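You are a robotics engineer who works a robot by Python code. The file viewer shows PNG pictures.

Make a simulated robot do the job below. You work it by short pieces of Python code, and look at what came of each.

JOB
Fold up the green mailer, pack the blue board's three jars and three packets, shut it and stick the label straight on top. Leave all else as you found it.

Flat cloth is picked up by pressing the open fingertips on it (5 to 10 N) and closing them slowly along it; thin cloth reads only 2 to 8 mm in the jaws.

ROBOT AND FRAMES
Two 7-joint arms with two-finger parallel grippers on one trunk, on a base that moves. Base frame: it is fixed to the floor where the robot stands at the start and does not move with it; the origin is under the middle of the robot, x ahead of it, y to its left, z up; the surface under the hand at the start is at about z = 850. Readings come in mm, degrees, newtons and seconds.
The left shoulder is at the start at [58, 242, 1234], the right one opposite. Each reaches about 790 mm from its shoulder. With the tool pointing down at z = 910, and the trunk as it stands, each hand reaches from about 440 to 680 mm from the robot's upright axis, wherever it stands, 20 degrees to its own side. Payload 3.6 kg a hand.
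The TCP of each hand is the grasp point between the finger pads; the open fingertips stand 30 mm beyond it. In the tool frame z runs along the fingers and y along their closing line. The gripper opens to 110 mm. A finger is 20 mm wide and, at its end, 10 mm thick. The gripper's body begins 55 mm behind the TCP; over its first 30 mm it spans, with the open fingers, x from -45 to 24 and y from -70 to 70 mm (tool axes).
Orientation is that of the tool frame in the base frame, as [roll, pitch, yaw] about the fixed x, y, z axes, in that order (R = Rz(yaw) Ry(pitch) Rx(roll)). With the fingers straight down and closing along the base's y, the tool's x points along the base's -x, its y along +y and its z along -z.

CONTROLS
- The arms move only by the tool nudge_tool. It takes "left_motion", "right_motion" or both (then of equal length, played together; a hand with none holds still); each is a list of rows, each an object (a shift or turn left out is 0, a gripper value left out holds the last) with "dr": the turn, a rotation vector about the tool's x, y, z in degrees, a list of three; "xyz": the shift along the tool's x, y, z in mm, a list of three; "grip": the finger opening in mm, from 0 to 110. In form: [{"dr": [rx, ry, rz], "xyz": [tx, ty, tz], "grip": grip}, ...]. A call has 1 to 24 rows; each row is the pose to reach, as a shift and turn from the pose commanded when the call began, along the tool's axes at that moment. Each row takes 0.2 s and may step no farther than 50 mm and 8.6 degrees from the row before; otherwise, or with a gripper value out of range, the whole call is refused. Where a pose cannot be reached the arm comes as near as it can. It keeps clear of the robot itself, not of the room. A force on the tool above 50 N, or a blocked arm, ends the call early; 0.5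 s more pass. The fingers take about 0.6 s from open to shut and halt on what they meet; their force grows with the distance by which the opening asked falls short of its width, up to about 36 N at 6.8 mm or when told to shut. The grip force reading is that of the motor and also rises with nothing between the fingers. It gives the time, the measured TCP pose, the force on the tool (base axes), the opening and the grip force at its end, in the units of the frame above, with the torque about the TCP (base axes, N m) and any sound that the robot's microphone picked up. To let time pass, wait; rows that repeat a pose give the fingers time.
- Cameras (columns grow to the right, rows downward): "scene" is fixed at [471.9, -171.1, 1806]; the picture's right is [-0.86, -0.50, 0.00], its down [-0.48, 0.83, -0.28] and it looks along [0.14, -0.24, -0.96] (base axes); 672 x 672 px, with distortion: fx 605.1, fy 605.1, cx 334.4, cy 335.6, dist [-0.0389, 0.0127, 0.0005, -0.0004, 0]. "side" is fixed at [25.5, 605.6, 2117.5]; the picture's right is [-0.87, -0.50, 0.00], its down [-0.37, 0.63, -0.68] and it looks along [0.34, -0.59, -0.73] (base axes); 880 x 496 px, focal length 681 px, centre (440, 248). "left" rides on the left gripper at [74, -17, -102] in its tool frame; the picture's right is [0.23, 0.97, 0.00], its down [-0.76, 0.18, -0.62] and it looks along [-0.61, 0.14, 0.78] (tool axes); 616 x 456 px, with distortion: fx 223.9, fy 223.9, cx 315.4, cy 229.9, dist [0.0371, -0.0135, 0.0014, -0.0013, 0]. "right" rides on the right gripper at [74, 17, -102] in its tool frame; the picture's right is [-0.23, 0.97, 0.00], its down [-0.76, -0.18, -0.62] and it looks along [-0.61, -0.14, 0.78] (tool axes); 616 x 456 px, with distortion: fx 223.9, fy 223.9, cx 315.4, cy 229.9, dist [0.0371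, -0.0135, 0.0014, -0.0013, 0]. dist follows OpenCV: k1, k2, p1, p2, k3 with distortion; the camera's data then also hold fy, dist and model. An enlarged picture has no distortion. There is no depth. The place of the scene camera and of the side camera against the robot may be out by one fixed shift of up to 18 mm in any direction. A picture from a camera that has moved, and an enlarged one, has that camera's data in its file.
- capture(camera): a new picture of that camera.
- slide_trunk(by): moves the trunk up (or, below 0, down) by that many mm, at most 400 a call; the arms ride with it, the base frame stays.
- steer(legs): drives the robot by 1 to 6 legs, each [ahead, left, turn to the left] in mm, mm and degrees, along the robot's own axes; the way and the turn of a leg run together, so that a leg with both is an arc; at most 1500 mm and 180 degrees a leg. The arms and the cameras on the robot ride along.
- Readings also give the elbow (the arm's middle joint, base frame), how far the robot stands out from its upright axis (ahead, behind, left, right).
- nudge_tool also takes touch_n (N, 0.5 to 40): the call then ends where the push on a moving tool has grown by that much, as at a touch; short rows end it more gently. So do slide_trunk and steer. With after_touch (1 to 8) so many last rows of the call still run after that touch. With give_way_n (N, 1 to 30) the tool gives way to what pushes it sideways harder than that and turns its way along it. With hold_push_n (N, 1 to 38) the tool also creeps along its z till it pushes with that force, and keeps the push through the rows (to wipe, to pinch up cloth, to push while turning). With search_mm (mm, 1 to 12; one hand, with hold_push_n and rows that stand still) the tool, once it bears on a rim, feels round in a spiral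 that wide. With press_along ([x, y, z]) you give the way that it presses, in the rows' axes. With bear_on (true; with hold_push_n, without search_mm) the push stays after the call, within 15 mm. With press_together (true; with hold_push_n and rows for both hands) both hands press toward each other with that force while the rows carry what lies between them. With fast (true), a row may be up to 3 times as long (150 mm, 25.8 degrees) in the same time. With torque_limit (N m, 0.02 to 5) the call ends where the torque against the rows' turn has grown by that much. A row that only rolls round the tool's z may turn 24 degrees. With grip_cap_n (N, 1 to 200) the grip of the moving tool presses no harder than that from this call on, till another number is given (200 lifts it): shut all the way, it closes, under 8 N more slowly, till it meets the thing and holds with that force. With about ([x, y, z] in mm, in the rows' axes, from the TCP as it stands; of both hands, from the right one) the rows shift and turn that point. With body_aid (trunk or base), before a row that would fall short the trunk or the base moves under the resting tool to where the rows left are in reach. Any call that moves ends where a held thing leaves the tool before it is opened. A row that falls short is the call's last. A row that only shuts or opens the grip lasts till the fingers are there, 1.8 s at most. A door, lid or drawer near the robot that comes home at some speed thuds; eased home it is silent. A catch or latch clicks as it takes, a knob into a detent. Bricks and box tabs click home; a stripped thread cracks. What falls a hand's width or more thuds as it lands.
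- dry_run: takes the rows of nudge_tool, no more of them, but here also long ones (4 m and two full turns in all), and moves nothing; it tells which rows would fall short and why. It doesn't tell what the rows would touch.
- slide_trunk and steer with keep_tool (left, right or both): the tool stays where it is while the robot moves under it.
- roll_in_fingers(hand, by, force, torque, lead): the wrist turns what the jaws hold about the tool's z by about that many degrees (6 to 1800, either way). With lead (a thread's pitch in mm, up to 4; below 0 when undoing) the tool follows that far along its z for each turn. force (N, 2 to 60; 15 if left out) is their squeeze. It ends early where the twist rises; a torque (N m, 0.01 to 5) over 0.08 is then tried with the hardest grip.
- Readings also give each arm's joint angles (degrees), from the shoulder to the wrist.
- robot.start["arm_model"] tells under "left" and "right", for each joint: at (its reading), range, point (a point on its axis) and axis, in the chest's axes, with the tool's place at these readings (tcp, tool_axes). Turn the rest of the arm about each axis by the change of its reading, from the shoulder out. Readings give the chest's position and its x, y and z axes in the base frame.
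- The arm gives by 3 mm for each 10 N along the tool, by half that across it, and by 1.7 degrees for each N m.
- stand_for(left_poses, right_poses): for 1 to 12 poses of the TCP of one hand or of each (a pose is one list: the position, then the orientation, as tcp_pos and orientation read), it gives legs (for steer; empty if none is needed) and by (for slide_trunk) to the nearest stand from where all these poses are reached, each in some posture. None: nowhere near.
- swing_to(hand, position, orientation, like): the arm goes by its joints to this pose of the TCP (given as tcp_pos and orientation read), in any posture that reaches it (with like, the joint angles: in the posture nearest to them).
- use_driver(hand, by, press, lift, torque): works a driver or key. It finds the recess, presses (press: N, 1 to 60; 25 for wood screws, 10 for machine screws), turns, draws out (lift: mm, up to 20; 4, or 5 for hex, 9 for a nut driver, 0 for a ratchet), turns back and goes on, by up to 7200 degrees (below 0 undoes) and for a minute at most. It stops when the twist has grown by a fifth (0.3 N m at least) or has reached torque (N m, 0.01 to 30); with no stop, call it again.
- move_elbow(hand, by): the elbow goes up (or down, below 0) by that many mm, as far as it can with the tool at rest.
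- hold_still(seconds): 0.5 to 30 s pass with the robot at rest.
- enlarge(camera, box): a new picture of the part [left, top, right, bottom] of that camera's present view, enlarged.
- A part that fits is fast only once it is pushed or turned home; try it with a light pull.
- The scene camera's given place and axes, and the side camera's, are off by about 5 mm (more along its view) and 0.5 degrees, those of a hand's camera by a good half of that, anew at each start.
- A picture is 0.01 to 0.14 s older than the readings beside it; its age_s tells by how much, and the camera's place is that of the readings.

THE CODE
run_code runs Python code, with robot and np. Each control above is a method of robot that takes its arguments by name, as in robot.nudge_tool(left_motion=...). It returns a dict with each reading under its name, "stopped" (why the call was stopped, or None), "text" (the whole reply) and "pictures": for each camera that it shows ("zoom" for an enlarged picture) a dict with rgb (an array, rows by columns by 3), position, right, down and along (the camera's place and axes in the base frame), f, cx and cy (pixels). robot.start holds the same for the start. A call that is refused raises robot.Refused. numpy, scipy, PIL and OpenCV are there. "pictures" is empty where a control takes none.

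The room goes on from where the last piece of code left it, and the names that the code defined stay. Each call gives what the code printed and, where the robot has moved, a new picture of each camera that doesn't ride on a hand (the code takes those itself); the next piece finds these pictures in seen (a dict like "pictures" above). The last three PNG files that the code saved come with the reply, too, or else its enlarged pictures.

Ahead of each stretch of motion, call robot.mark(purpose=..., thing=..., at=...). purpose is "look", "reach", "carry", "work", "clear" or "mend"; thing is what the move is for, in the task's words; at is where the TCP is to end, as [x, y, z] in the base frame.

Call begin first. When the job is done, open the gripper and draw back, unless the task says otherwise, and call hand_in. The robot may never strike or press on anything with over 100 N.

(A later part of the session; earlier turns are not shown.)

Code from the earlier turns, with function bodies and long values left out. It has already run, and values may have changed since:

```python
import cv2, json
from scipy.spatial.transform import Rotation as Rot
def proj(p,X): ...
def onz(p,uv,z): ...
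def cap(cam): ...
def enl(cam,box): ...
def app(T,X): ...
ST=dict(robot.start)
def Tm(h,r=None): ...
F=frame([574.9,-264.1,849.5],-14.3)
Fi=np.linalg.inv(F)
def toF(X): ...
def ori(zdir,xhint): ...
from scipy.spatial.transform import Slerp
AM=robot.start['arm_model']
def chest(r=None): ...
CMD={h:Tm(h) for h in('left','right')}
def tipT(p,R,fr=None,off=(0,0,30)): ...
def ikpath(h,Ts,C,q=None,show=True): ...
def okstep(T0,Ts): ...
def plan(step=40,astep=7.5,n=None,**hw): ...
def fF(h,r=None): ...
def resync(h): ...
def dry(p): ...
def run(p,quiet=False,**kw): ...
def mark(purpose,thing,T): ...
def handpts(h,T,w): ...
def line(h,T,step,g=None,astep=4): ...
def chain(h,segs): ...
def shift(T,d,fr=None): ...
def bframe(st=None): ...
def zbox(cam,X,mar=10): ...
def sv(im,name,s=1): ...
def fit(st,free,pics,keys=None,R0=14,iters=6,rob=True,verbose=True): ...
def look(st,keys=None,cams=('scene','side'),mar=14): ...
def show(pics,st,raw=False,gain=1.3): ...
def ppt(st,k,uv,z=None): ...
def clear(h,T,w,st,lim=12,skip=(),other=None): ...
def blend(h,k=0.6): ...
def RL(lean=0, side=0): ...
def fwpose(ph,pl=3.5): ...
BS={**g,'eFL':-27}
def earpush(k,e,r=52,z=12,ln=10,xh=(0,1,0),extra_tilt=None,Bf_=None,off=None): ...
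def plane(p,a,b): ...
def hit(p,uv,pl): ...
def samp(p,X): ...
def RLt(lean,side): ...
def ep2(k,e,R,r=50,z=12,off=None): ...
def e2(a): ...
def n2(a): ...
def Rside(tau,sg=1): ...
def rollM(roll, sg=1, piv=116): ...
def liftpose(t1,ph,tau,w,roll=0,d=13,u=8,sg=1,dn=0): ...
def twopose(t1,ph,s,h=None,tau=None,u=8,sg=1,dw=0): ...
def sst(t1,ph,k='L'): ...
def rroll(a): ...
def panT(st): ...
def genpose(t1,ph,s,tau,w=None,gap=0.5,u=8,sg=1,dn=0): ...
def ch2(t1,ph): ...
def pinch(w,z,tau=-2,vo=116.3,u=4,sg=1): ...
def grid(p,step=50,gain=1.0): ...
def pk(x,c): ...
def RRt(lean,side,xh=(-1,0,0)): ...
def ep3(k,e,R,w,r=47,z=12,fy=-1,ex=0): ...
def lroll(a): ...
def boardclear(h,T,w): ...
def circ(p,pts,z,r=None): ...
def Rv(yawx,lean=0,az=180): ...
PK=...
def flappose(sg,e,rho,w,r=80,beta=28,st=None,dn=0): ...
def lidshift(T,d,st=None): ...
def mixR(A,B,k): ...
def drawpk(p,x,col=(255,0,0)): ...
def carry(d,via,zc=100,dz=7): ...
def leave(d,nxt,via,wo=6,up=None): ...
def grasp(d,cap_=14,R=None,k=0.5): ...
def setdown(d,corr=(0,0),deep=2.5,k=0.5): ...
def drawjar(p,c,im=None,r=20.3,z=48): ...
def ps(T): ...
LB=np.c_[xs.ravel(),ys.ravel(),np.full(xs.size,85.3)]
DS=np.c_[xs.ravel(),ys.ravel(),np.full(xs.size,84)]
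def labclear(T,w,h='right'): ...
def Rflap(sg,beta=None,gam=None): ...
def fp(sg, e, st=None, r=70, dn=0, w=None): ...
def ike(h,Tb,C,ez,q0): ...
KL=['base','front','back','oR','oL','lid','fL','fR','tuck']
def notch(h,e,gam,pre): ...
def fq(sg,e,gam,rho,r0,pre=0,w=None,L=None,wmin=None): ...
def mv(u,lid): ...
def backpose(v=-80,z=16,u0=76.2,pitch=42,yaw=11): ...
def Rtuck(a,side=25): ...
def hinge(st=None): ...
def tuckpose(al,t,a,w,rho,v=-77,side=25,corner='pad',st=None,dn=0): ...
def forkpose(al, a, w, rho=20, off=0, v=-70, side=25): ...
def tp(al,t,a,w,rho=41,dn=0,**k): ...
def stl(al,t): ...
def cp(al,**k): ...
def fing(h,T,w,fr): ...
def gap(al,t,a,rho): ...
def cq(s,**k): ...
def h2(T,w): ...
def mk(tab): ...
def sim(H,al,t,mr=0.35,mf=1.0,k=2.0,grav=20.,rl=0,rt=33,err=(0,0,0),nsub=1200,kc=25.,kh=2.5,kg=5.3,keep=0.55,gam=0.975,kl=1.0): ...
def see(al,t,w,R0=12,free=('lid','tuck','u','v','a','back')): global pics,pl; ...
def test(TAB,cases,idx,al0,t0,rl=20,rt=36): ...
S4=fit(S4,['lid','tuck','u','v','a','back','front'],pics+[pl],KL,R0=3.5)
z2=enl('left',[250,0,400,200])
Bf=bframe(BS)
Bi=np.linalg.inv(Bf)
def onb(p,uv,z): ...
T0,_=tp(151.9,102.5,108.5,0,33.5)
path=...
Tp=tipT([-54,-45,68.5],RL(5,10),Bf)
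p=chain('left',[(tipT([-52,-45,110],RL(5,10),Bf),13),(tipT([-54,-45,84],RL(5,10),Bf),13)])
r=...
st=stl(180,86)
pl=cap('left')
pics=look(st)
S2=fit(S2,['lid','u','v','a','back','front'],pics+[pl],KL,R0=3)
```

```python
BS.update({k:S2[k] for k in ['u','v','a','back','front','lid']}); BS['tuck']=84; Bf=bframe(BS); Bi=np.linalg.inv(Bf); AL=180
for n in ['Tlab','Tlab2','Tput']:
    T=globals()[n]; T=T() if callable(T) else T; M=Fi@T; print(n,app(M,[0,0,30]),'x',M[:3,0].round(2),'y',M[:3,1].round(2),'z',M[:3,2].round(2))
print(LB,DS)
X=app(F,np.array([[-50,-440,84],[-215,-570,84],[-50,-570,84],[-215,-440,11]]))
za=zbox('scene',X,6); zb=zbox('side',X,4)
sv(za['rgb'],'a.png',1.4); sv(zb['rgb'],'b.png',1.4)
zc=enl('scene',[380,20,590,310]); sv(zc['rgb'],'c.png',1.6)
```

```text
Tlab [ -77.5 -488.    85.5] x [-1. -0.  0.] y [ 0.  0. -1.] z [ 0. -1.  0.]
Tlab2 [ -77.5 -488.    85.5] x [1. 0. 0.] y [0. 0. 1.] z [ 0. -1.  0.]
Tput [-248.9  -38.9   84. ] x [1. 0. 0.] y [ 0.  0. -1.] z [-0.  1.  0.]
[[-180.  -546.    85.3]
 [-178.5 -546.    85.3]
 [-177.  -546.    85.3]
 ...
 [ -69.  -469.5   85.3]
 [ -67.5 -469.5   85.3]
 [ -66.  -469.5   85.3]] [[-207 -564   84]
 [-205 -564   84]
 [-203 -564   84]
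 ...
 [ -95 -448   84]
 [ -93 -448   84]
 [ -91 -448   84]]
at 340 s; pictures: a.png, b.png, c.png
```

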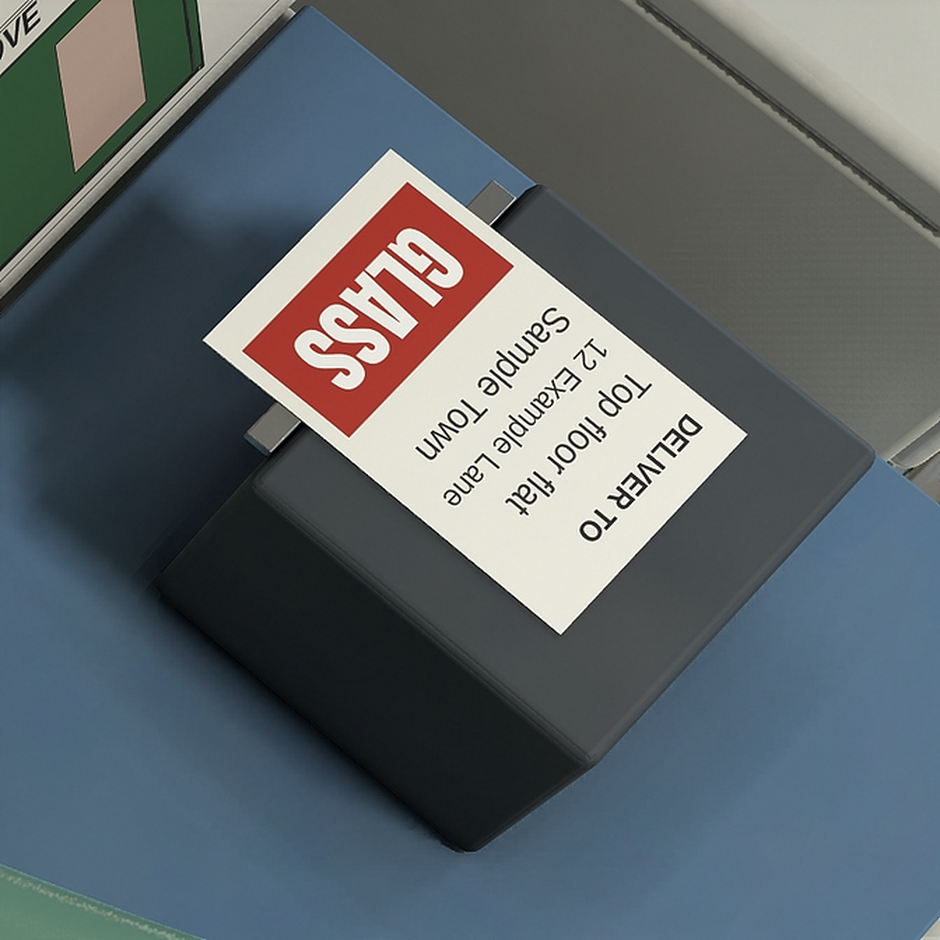

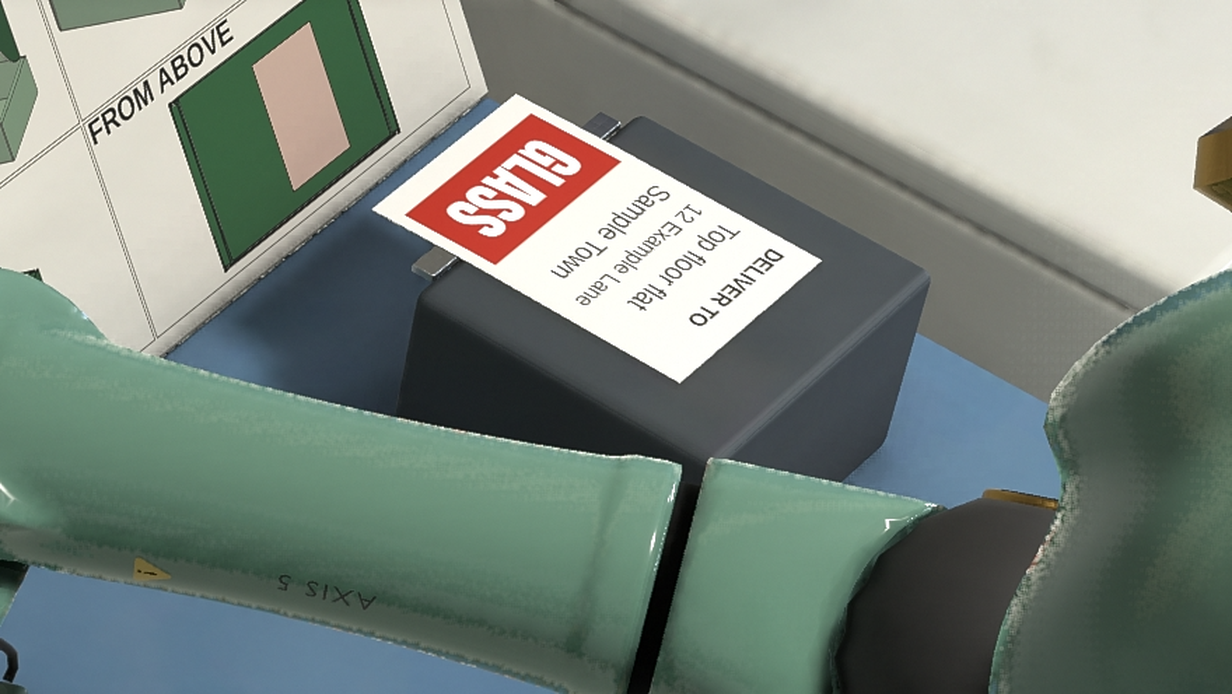

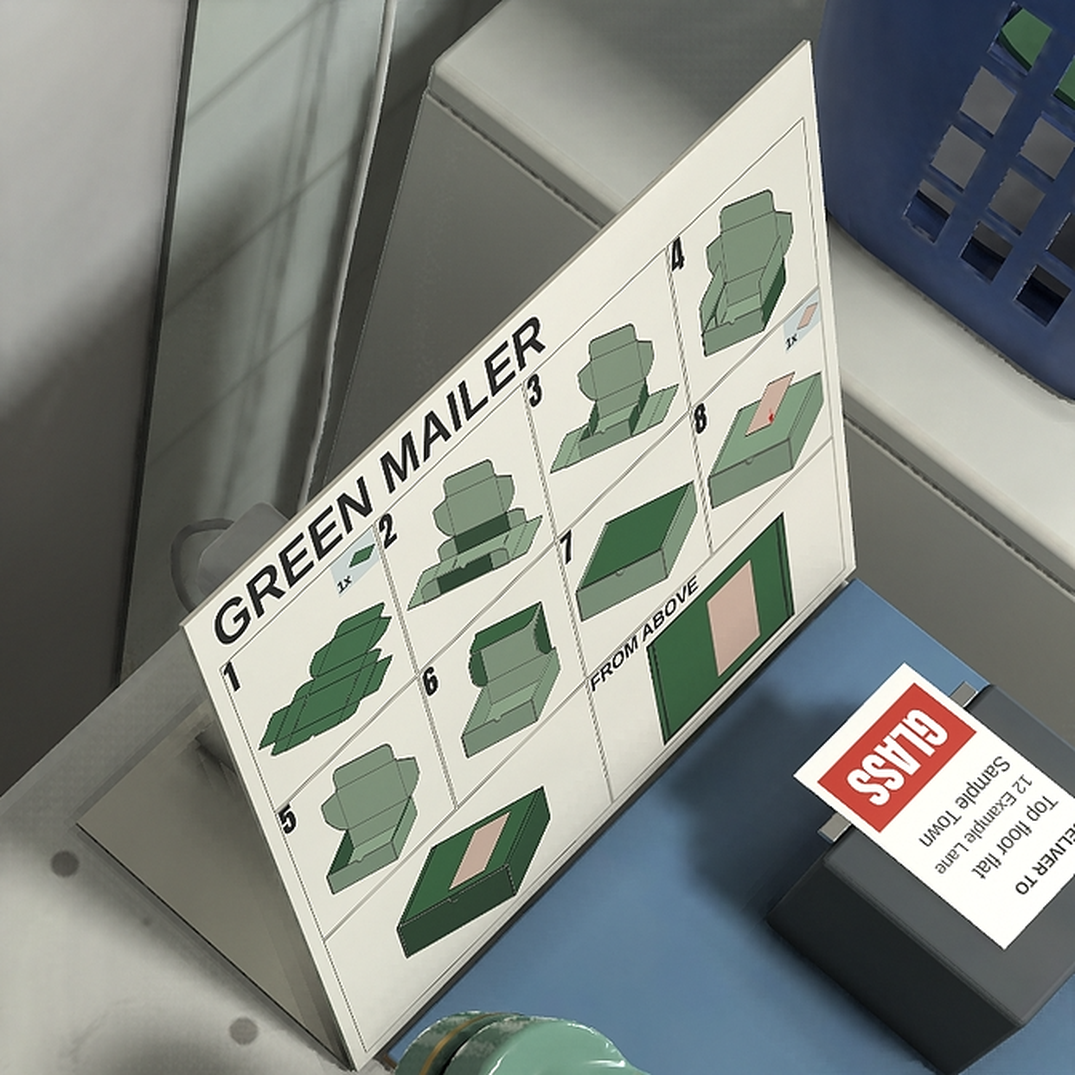

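```python
print(np.array(AM['right']['range']).round().tolist()); C=chest(); print(toF(C[:3,3]))
def Rh(yaw,cam=1,pitch=0,roll=0):
    # right hand, fingers level, pointing at 'yaw' from +u; cam=+1: camera on the label's side
    y=np.radians(yaw); p=np.radians(pitch); z=np.array([np.cos(y)*np.cos(p),np.sin(y)*np.cos(p),-np.sin(p)]); x=cam*np.array([np.sin(y),-np.cos(y),0])
    return ori(z,x)@Rot.from_rotvec([0,0,np.radians(roll)]).as_matrix()
rng=np.random.default_rng(0)
def sols(h,T,C,ez,n=30):
    rg=np.array(AM[h]['range']); out=[]
    for i in range(n):
        q0=np.array(ST[h+'_joint angles'],float); q0[4:]=rng.uniform(rg[4:,0],rg[4:,1]); q0[:4]+=rng.normal(0,15,4)
        q,e,el,d=ike(h,T,C,ez,q0)
        if e<1.5 and not any(np.abs(q-o[0]).max()<15 for o in out): out.append((q,e,el,d))
    for q,e,el,d in out: print('   ',np.round(q).astype(int),'%.1f'%e,el.round(),round(d))
    return out
for cam in(1,-1):
    for nm,T in(('pick',tipT([-76,-490,85],Rh(-85,cam))),('mid',tipT([-80,-300,190],Rh(5,cam))),('put',tipT([-40,-40,87],Rh(95,cam),Bf))):
        print(cam,nm); sols('right',T,C,260)
```

```text
[[-66.0, 170.0], [-23.0, 147.0], [-147.0, 147.0], [2.0, 144.0], [-164.0, 164.0], [-164.0, 164.0], [-172.0, 172.0]]
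[-603.5    7.3  382.9]
1 pick
    [  75  -17  117   52  -51   68 -153] 0.0 [-296. -158.  260.] 565
    [  73   29 -111   52  145  138  168] 0.0 [-311. -352.  260.] 565
    [  73   29 -111   52   70 -138   92] 0.0 [-311. -352.  260.] 565
    [  64  -19   89   52 -163  -64   50] 0.1 [-320. -148.  219.] 565
    [ 64  31 -89  52 124 140 157] 0.3 [-330. -358.  231.] 565
1 mid
    [  18  -22   38  121 -153   65   12] 0.2 [-497. -130.   96.] 346
    [ 25  68 -48 121 -30 -52  29] 0.0 [-502. -513.  260.] 346
    [ 10  60 -27 121 130  43 171] 0.3 [-528. -495.  215.] 346
    [  49   73  -76  121  119   60 -171] 0.4 [-478. -520.  298.] 347
1 put
    [  66   49 -105   94   -4   56  -64] 0.0 [-374. -441.  260.] 454
    [  25   40  -44   94  156  -68 -171] 0.4 [-466. -415.  150.] 454
-1 pick
    [  71   30 -105   52  138  139  -16] 0.2 [-317. -355.  251.] 565
    [  73   29 -111   52   70 -138  -88] 0.0 [-311. -352.  260.] 565
    [ 64  31 -89  52 123 140 -23] 0.4 [-330. -358.  230.] 565
    [ 70 -19 103  52 -34  65  22] 0.3 [-308. -150.  240.] 565
    [  64  -19   89   52 -163  -64 -130] 0.1 [-320. -148.  219.] 565
-1 mid
    [   2   15   10  121 -163   33 -105] 0.6 [-567. -318.   79.] 347
    [  3  48 -13 121 -19 -34 171] 0.4 [-551. -461.  167.] 346
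    [ 25  68 -47 121 123  52   2] 0.0 [-502. -513.  260.] 346
    [  25   68  -48  121  -30  -52 -151] 0.0 [-502. -513.  260.] 346
-1 put
    [ 31  44 -54  94 163 -63   2] 0.3 [-451. -428.  169.] 454
    [  66   49 -105   93   -4   57  116] 0.0 [-374. -441.  260.] 454
    [  66   49 -105   93 -154  -57  -34] 0.0 [-374. -441.  260.] 454
at 340 s; pictures: none, as the robot has not moved
```

```python
blend('left',0.5); blend('right',0.5)
def RP(lean=8,yaw=180): # left hand: fingers down, closing along v, camera toward the robot
    return Rot.from_rotvec([0,0,np.radians(yaw-180)]).as_matrix()@ori([np.sin(np.radians(lean)),0,-np.cos(np.radians(lean))],[-1,0,0])
Rn=(Fi@CMD['right'])[:3,:3]; Rk=Rh(-90,-1)
print('turn',np.degrees(Rot.from_matrix(Rn.T@Rk).magnitude()))
for k in(0.25,0.5,0.75):
    R=Slerp([0,1],Rot.from_matrix([Rn,Rk]))(k).as_matrix(); print(k,'z',R[:,2].round(2),'x',R[:,0].round(2))
def Rk_(k): return Slerp([0,1],Rot.from_matrix([Rn,Rk]))(k).as_matrix()
Tpre=tipT([-76.5,-438,86],Rk)
wr=[tipT([-106,-92,32],Rn),tipT([-98,-140,70],Rk_(0.14)),(tipT([-92,-240,100],Rk_(0.45)),10),(tipT([-85,-340,104],Rk_(0.75)),24),(tipT([-79,-405,94],Rk_(0.94)),30),(Tpre,30)]
Twait=tipT([30,135,125],RP(8),Bf)
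wl=[tipT([-53,-43,92],RL(5,10),Bf),(tipT([-30,10,125],mixR(RL(5,10),RP(8),0.35),Bf),12),(Twait,30)]
p=plan(38,7.5,left=wl,right=wr); dry(p)
for i,((Tl,gl),(Tr,gr)) in enumerate(zip(p['left'],p['right'])):
    if i%2==0 or i==len(p['left'])-1: print(i,app(Fi@Tr,[0,0,30]).round(),clear('right',Tr,gr or 0,BS,lim=15,other=(Tl,gl or 0)),labclear(Tr,gr or 0),'low',toF(handpts('right',Tr,gr or 0))[:,2].min().round(),clear('left',Tl,gl or 0,BS,lim=10,other=(Tr,gr or 0)))
ikpath('right',[x[0] for x in p['right'][2::3]]+[Tpre,tipT([-76.5,-490,85],Rk)],C); ikpath('left',[Twait,tipT([48,-20,70],RP(8),Bf),tipT([-45,-20,70],RP(8),Bf)],C);
```

```text
turn 142.30420339946073
0.25 z [-0.5  0.2 -0.9] x [ 0.4 -0.8 -0.4]
0.5 z [-0.5 -0.3 -0.8] x [ 0.7 -0.7 -0.1]
0.75 z [-0.4 -0.8 -0.4] x [ 0.9 -0.4  0. ]
dry(20 rows): right hand would fall short: row 8, 9, 10, 11, 12, 13, 14 (row 8: the arm is stretched; short by 5.0 mm and 4.0 degrees; another posture of the arm reaches the last pose; with body_aid the robot looks for a place from which the rows are in reach)
0 [-104.  -99.   38.] ['f+/back 13', 'f+/eBR 13'] label 181.1 disp 164.4 card 75 low 31.0 []
2 [ -98. -134.   67.] [] label 166.6 disp 148.1 card 72 low 60.0 []
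4 [ -96. -168.   81.] [] label 173.5 disp 163.1 card 63 low 74.0 []
6 [ -94. -200.   93.] [] label 197.6 disp 190.1 card 54 low 84.0 []
8 [ -92. -234.   99.] [] label 212.7 disp 198.7 card 44 low 90.0 []
10 [ -91. -268.  101.] [] label 186.3 disp 165.3 card 33 low 89.0 []
12 [ -88. -303.  103.] ['cam/card 24'] label 154.7 disp 134.1 card 24 low 87.0 []
14 [ -85. -337.  104.] ['cam/card 17'] label 125.2 disp 105.9 card 17 low 84.0 []
16 [ -82. -370.  101.] ['cam/card 11'] label 97.6 disp 79.7 card 11 low 62.0 []
18 [ -79. -409.   93.] ['cam/card 7'] label 61.6 disp 42.0 card 7 low 36.0 []
19 [ -77. -438.   86.] ['body/low 21', 'cam/card 4'] label 34.6 disp 17.0 card 4 low 21.0 []
   right e=0.0 [  67   23  -51   51  132 -122  -45] elbow [-305. -326.  251.] d=566
   right e=0.0 [  81   15  -71   30  144 -141  -48] elbow [-272. -275.  311.] d=595
   right e=6.6 [  87    4  -91   11  146 -151  -60] elbow [-267. -212.  330.] d=603
   right e=7.8 [  86    1 -108   11  140 -151  -71] elbow [-270. -199.  316.] d=603
   right e=0.2 [  82    0 -120   13  125 -145  -83] elbow [-277. -199.  291.] d=603
   right e=0.0 [  82   11 -125   38  113 -147  -75] elbow [-277. -260.  289.] d=586
   right e=0.2 [  77   18 -123   43   91 -143  -81] elbow [-291. -296.  265.] d=579
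   right e=0.1 [  76   23 -120   42   79 -134  -89] elbow [-299. -323.  262.] d=581
   left e=0.0 [  85   32  -83  107  109 -111  108] elbow [-323.  399.  328.] d=405
   left e=0.0 [  79    3  -85   81   99 -108  109] elbow [-294.  250.  290.] d=494
   left e=0.0 [  81    7  -92  103  102 -110  129] elbow [-292.  269.  298.] d=421
at 340 s; pictures: scene, side
```

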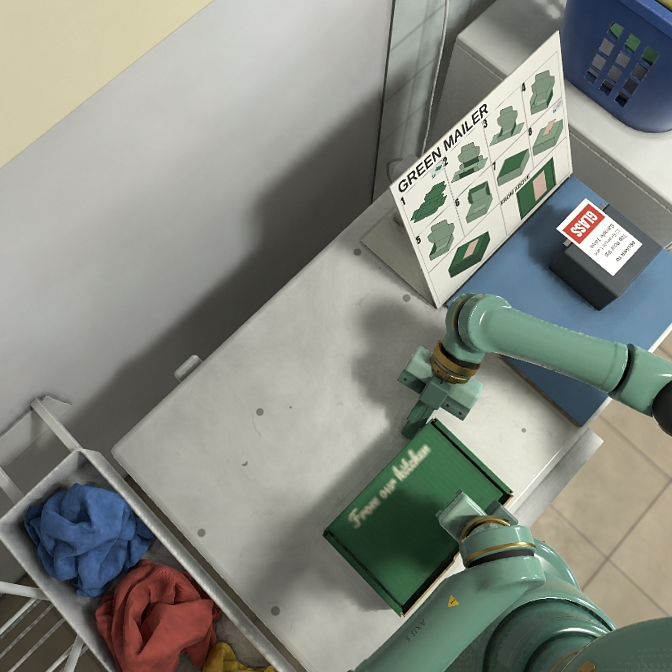

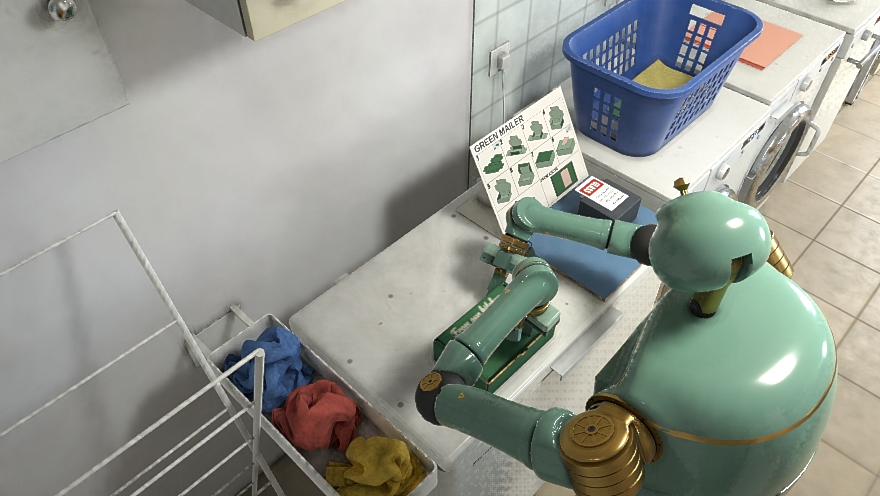

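```python
Rk=Rh(-90,1)
def Rsw(b,roll,du=0):
    # fingers in the v-z plane: b = 0 pointing left, 90 down, 180 right; roll 0: camera ahead of the swing, 90: camera toward the robot
    b_=np.radians(b); z=np.array([du,np.cos(b_),-np.sin(b_)]); t=np.array([0,-np.sin(b_),-np.cos(b_)]); r_=np.radians(roll)
    return ori(z,np.cos(r_)*t+np.sin(r_)*np.array([-1.,0,0]))
Tpre=tipT([-77,-440,86],Rk)
wr=[tipT([-106,-92,32],Rn),tipT([-100,-140,66],Rsw(58,14,0.0)),(tipT([-98,-240,88],Rsw(95,44,0.15)),10),(tipT([-90,-340,100],Rsw(138,70,0.15)),24),(tipT([-80,-408,94],Rsw(169,86,0.04)),30),(Tpre,30)]
p=plan(38,8.0,left=wl,right=wr); dry(p)
for i,((Tl,gl),(Tr,gr)) in enumerate(zip(p['left'],p['right'])):
    if i%2==0 or i==len(p['left'])-1: print(i,app(Fi@Tr,[0,0,30]).round(),clear('right',Tr,gr or 0,BS,lim=15,other=(Tl,gl or 0)),labclear(Tr,gr or 0),'low',toF(handpts('right',Tr,gr or 0))[:,2].min().round(),clear('left',Tl,gl or 0,BS,lim=10,other=(Tr,gr or 0)))
Tg=tipT([-77,-490,85],Rk); print(labclear(Tg,30),labclear(Tg,0))
ikpath('right',[x[0] for x in p['right'][2::3]]+[Tpre,Tg,tipT([-50,-490,140],Rk),tipT([-90,-420,170],Rh(-50,1)),tipT([-90,-300,170],Rh(0,1)),tipT([-150,-150,150],Rh(50,1)),tipT([-40,-40,120],Rh(90,1),Bf),tipT([-40,-40,90],Rh(90,1),Bf)],C);
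```

```text
dry(22 rows): every row is in reach
0 [-105.  -98.   37.] ['f+/back 11', 'f+/eBR 11', 'f+/lid 14', 'f+/fR 15'] label 178.7 disp 160.8 card 85 low 29.0 []
2 [-102. -123.   57.] [] label 167.4 disp 146.2 card 98 low 50.0 []
4 [ -99. -150.   69.] [] label 166.2 disp 146.8 card 102 low 63.0 []
6 [ -98. -183.   79.] [] label 180.2 disp 163.4 card 116 low 75.0 []
8 [ -98. -218.   86.] [] label 199.9 disp 182.6 card 116 low 83.0 []
10 [ -97. -253.   89.] [] label 197.9 disp 177.0 card 107 low 85.0 []
12 [ -94. -287.   92.] [] label 164.3 disp 143.0 card 107 low 83.0 []
14 [ -91. -321.   97.] [] label 133.5 disp 112.8 card 109 low 82.0 []
16 [ -88. -353.  101.] [] label 107.6 disp 88.2 card 106 low 82.0 []
18 [ -83. -383.   98.] [] label 84.4 disp 65.0 card 90 low 67.0 []
20 [ -79. -418.   92.] [] label 53.7 disp 32.3 card 64 low 37.0 []
21 [ -77. -440.   86.] ['body/low 21'] label 32.8 disp 15.8 card 50 low 21.0 []
label 14.7 disp 14.6 card 40 label 0.3 disp 4.1 card 40
   right e=0.1 [ 55  34 -47  77 117 -95 -28] elbow [-353. -382.  218.] d=507
   right e=0.0 [ 62  41 -56  88 107 -96   1] elbow [-352. -412.  252.] d=472
   right e=0.0 [  71   44  -67   94  101 -106   28] elbow [-345. -424.  286.] d=452
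   right e=0.0 [  79   44  -81   95   98 -117   52] elbow [-331. -418.  313.] d=448
   right e=0.0 [  88   39  -99   91   99 -129   74] elbow [-311. -396.  338.] d=463
   right e=0.0 [  91   31 -116   80  102 -138   92] elbow [-290. -358.  344.] d=498
   right e=0.0 [  83   21 -125   57  100 -144  102] elbow [-283. -313.  298.] d=556
   right e=0.2 [  77   18 -124   44   92 -142   99] elbow [-290. -297.  266.] d=579
   right e=0.1 [  76   23 -121   43   80 -134   91] elbow [-299. -323.  264.] d=580
   right e=0.1 [  82   24 -121   44   81 -135   86] elbow [-288. -326.  295.] d=579
   right e=0.1 [  93   49 -128  107   57 -144   97] elbow [-347. -446.  351.] d=404
   right e=0.0 [  94   64 -134  121  -16  -88   65] elbow [-410. -499.  355.] d=345
   right e=0.0 [  93   62 -135  114  -81  -51   88] elbow [-403. -494.  351.] d=376
   right e=0.0 [  91   45 -137  103 -119  -58  122] elbow [-335. -430.  338.] d=418
   right e=0.0 [  86   42 -136   98 -118  -61  121] elbow [-331. -419.  318.] d=437
at 340 s; pictures: scene, side
```

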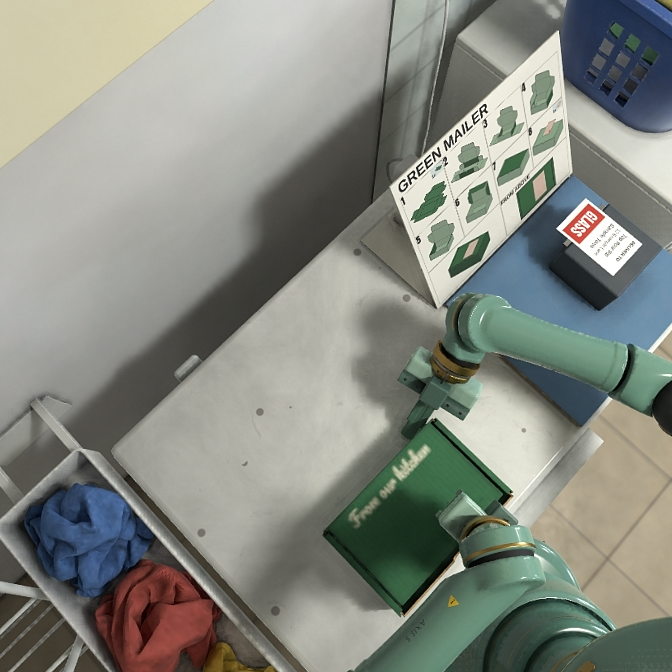

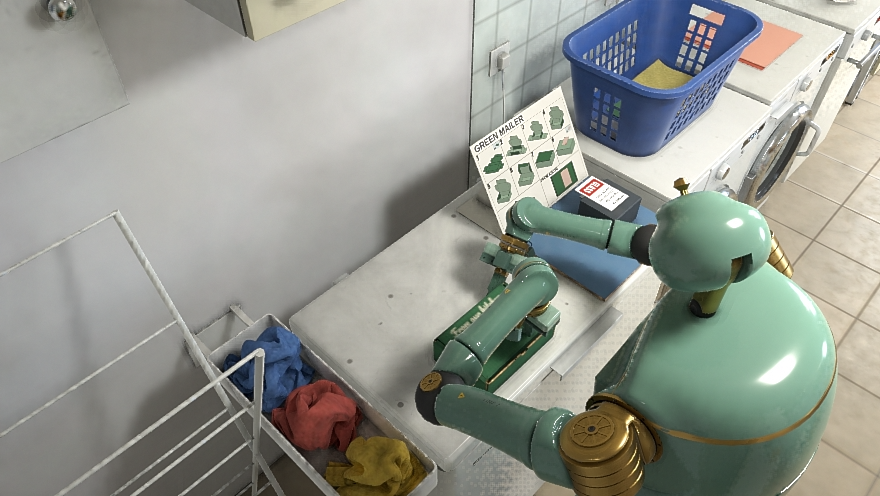

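```python
Tpre=tipT([-77,-438,90],Rk); wr[-1]=(Tpre,30); wr[-2]=(tipT([-80,-406,97],Rsw(169,86,0.04)),30)
p=plan(38,8.0,left=wl,right=wr)
mark('reach','label',Tpre)
r=run(p)
pr=cap('right'); pl=cap('left'); st=dict(BS); pics=look(st)
S2=fit(st,['lid','u','v','a','back','front'],pics+[pl],KL,R0=4); print(S2['lid']+S2['back'])
show([pics[0],pics[1]],S2,raw=True,gain=1.5); sv(pr['rgb'],'c.png',2)
```

```text
L tip [-173.9  135.2  125. ] z [0.14, 0.0, -0.99] x [-0.99, 0.01, -0.14] F [-0.2 -0.   0. ] w 30.1 g 0.0 err [ 2.8  0.6 -0. ] 0.4deg q [  86   32  -85  106  109 -109  106] elb [-324.  401.  337.]
R tip [ -77.1 -439.    90.7] z [0.01, -1.0, 0.0] x [-1.0, -0.01, -0.0] F [ 0.3  0.2 -0.3] w 29.8 g 0.2 err [-0.3 -1.   0.7] 0.4deg q [  76   19 -120   45   89 -145  101] elb [-293. -299.  268.]
fit {'lid': 97.2, 'u': -207.2, 'v': -0.3, 'a': -0.3, 'back': 84.4, 'front': 88.2} n 688 inl 0.92
181.60000000000002
at 345 s; pictures: scene, side, a.png, b.png, c.png
```

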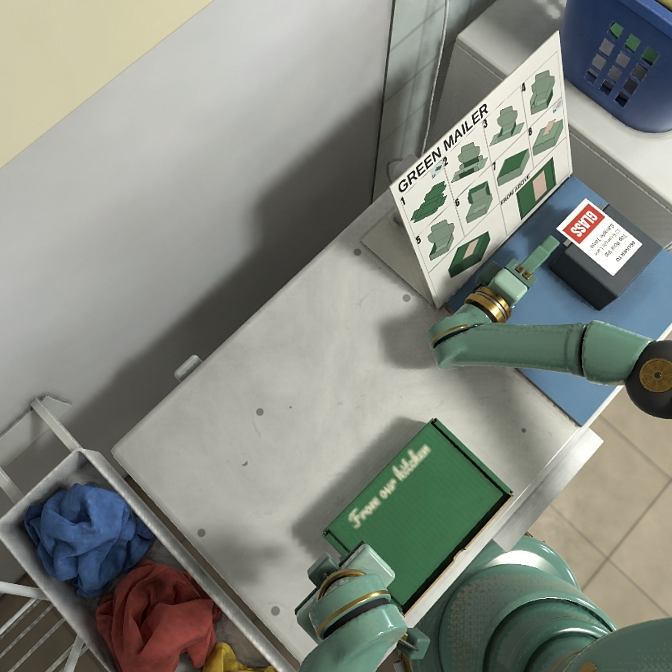

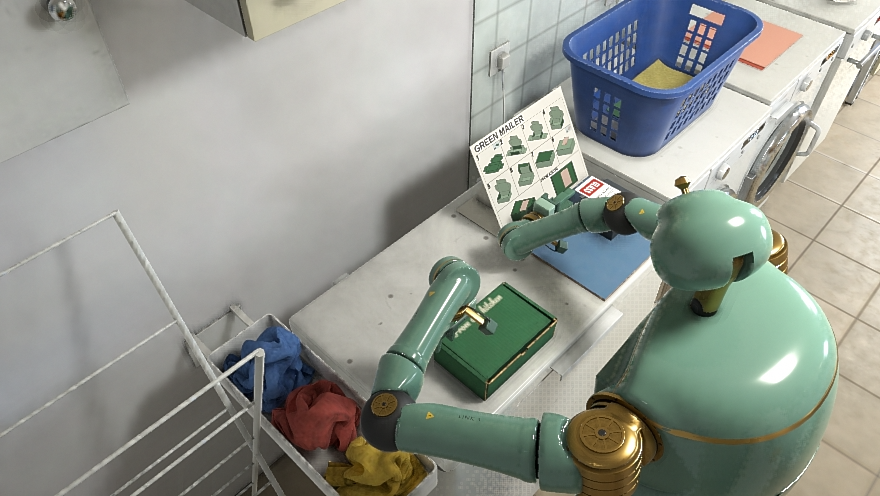

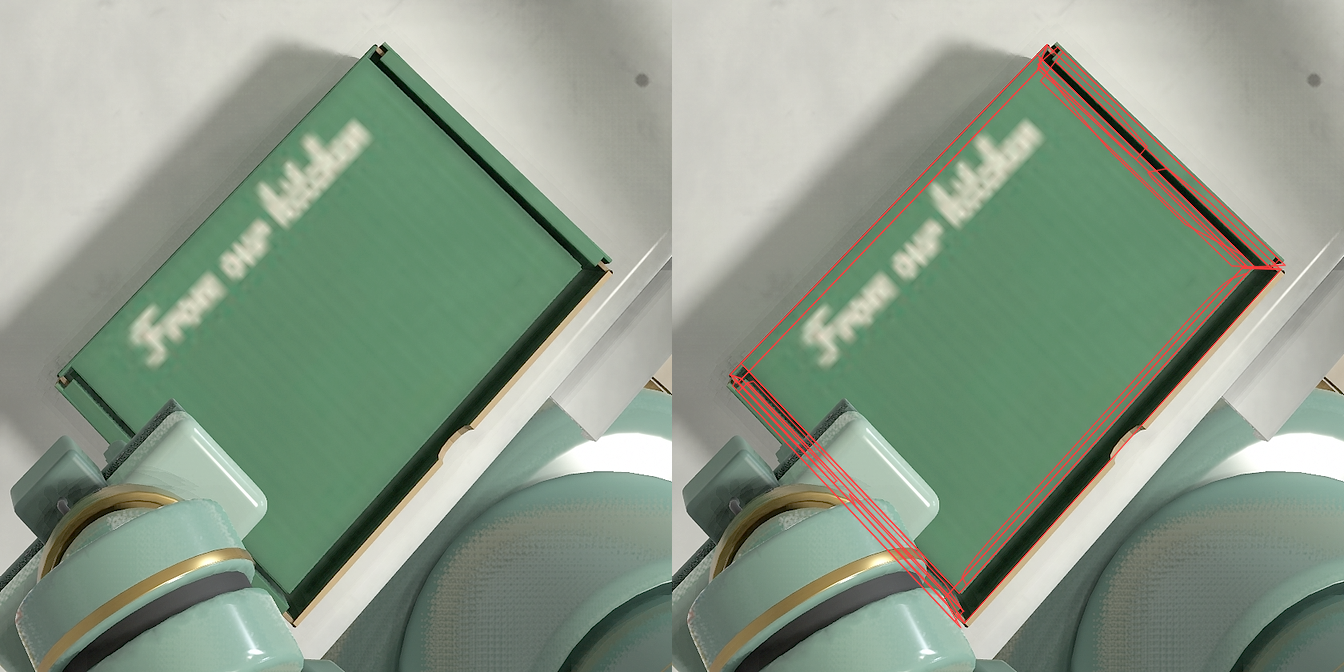

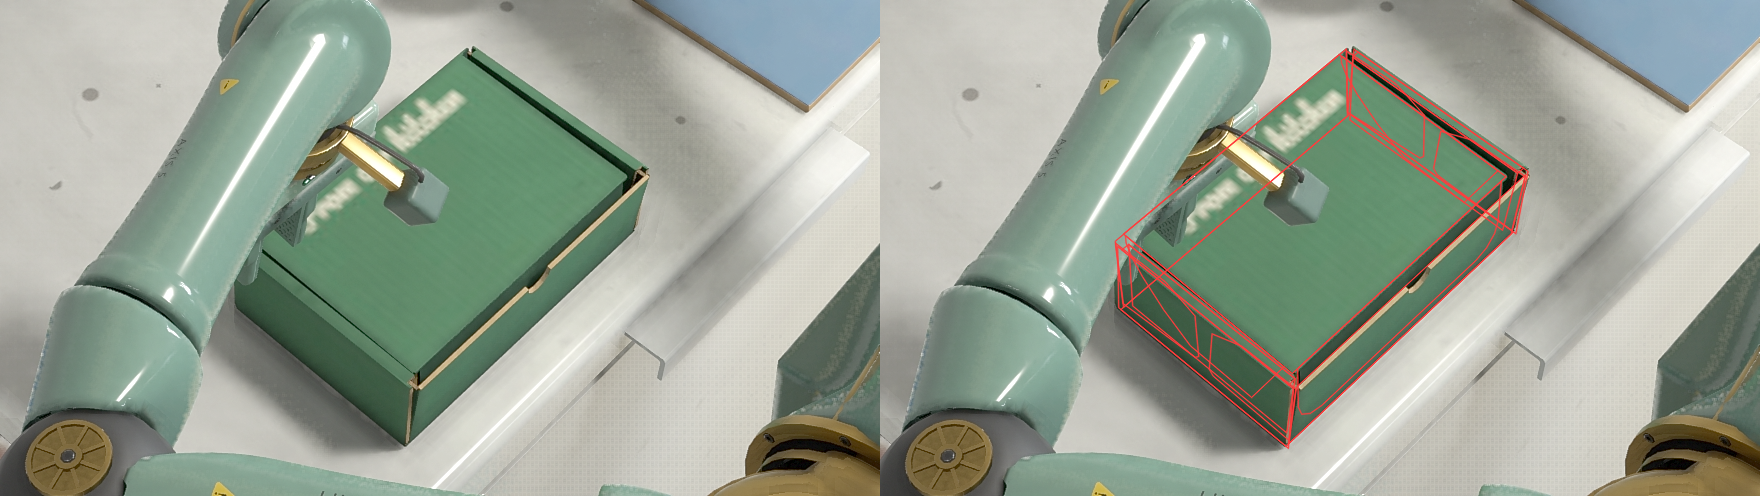

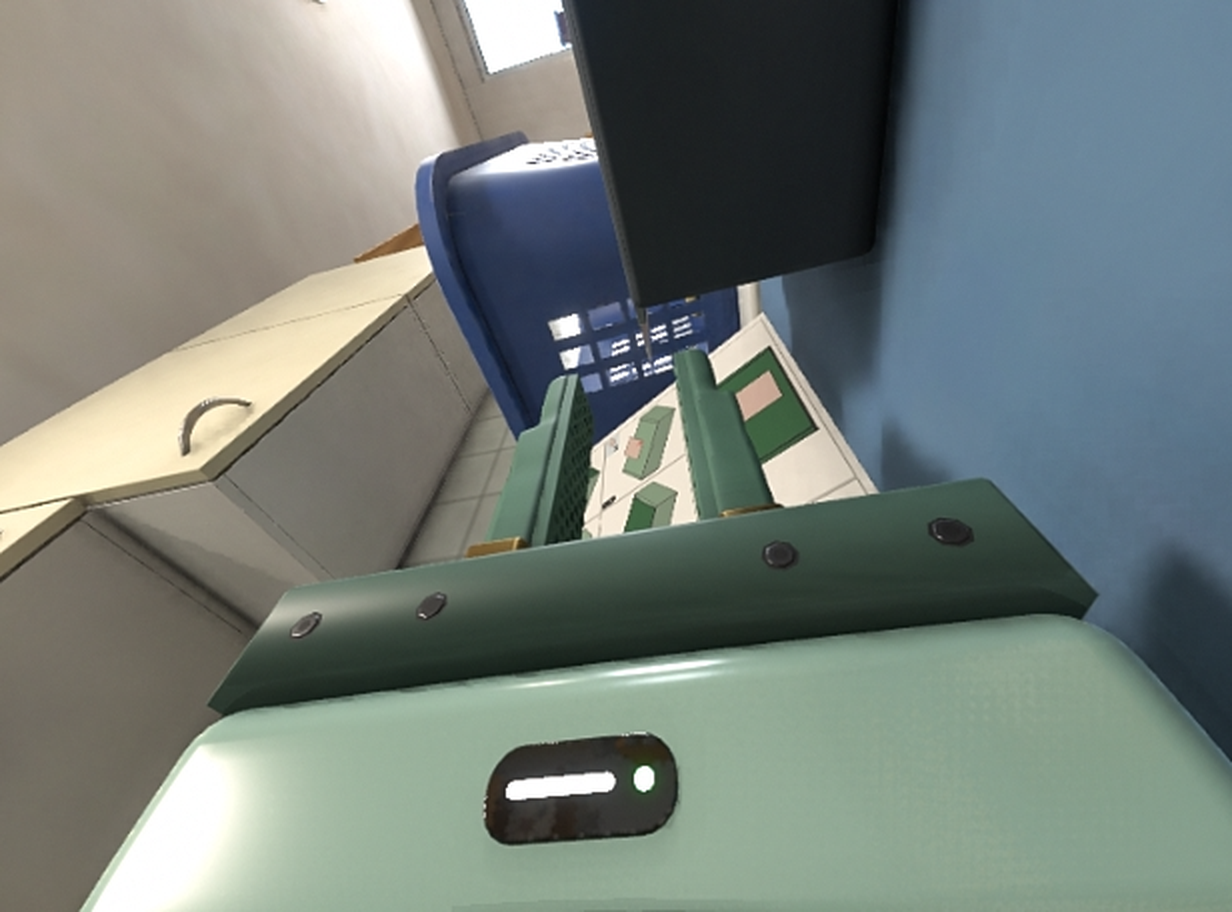

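```python
BS.update({k:S2[k] for k in ['u','v','a','back','front','lid']}); Bf=bframe(BS); Bi=np.linalg.inv(Bf)
z1=enl('right',[265,125,385,215])
im=np.clip(255*(z1['rgb']/255.)**(1/1.5),0,255).astype(np.uint8).copy(); im2=im.copy()
def dl(im,p,X,col=(255,0,0),closed=True):
    uv=proj(p,np.array(X)); cv2.polylines(im,[np.round(uv*16).astype(np.int32)],closed,col,1,cv2.LINE_AA,4)
dl(im2,z1,app(F,np.array([[-66,-470,84.5],[-66,-546.5,84.5],[-89,-546.5,84.5],[-89,-470,84.5]])))
T=Tm('right'); w=ST['right_width']
for s in(1,-1): dl(im2,z1,app(T,np.array([[10,s*w/2,0],[10,s*w/2,30],[10,s*(w/2+10),30],[10,s*(w/2+10),2]])),(255,255,0),False); dl(im2,z1,app(T,np.array([[10,s*w/2,30],[-10,s*w/2,30],[-10,s*w/2,0]])),(255,255,0),False)
sv(np.hstack([im,im2]),'a.png',1.5)
za=zbox('scene',app(F,np.array([[-50,-400,84],[-190,-560,84],[-50,-560,84],[-190,-400,84]])),4); im=za['rgb'].copy()
dl(im,za,app(F,np.array([[-66,-470,84.5],[-66,-546.5,84.5],[-179.5,-546.5,84.5],[-179.5,-470,84.5]])))
dl(im,za,app(T,np.array([[10,-w/2-10,2],[10,-w/2-10,30],[-10,-w/2-10,30],[-10,-w/2-10,2]])),(255,255,0)); sv(im,'b.png',1.5)
print(toF(np.array(z1['position'])))
```

```text
[-150.8 -305.7   75. ]
at 345 s; pictures: a.png, b.png
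```

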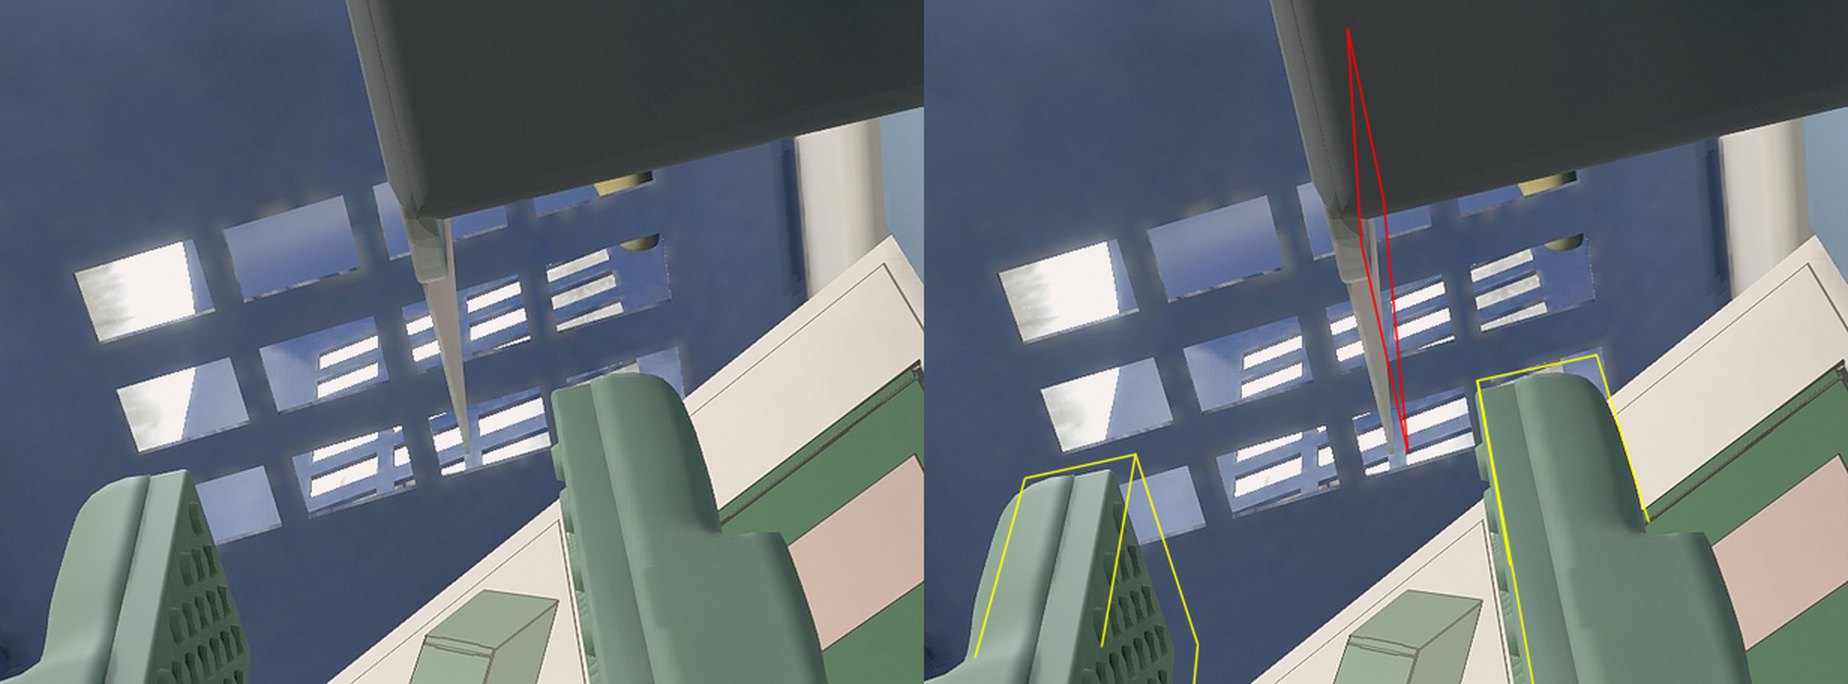

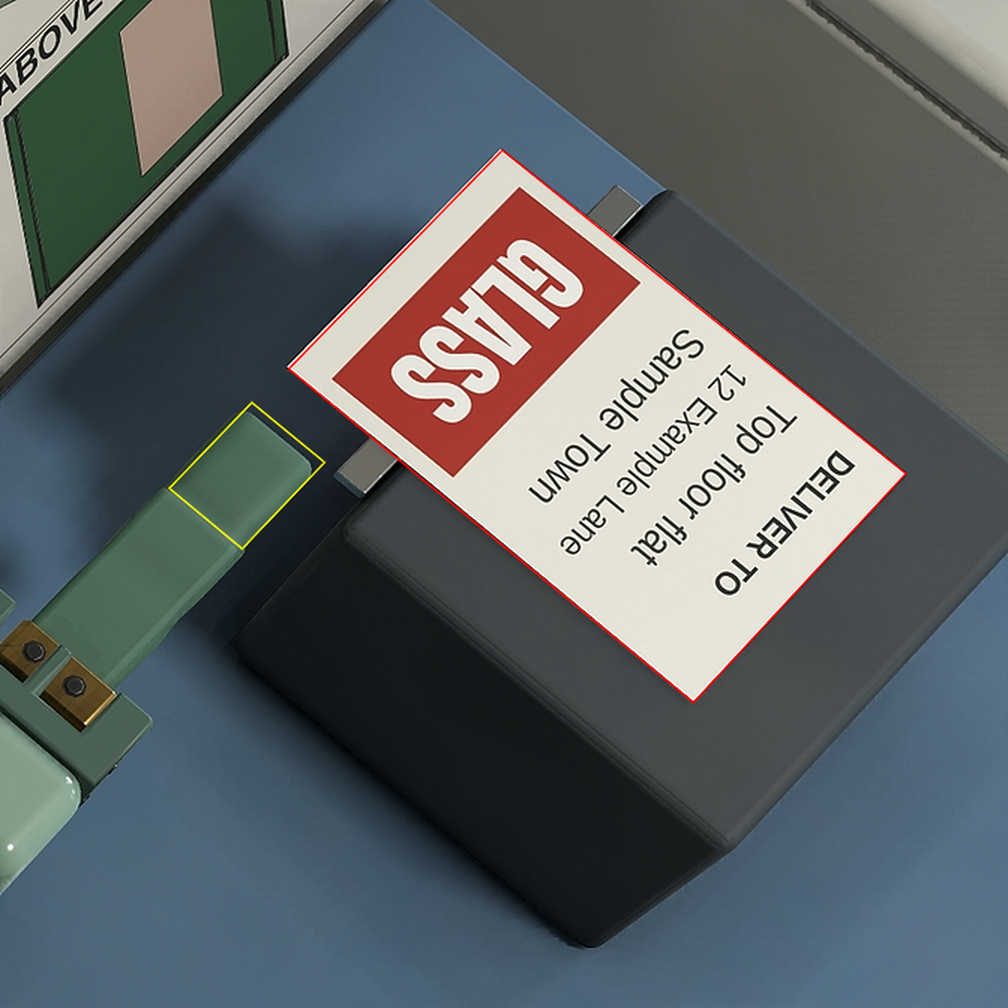

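```python
resync('right')
Tg=tipT([-76,-490.5,85.9],Rk)
p=[(tipT([-76.3,-456,86.8],Rk),26),(tipT([-76,-476,85.9],Rk),22),(tipT([-76,-487,85.9],Rk),18),(Tg,14)]
mark('reach','label',Tg)
r=run({'right':p})
z1=enl('right',[265,125,385,215]); sv(np.clip(255*(z1['rgb']/255.)**(1/1.5),0,255).astype(np.uint8),'a.png',1.5)
za=zbox('scene',app(F,np.array([[-50,-400,84],[-190,-560,84],[-50,-560,84],[-190,-400,84]])),4); sv(za['rgb'],'b.png',1.2)
```

```text
R tip [ -75.2 -490.9   86.2] z [-0.01, -1.0, 0.0] x [-1.0, 0.01, 0.01] F [ 0.4 -0.1 -0.1] w 14.2 g 0.0 err [ 1.  -0.4  0.2] 0.6deg q [  75   22 -121   39   79 -132   89] elb [-299. -316.  263.]
at 346 s; pictures: scene, side, a.png, b.png
```

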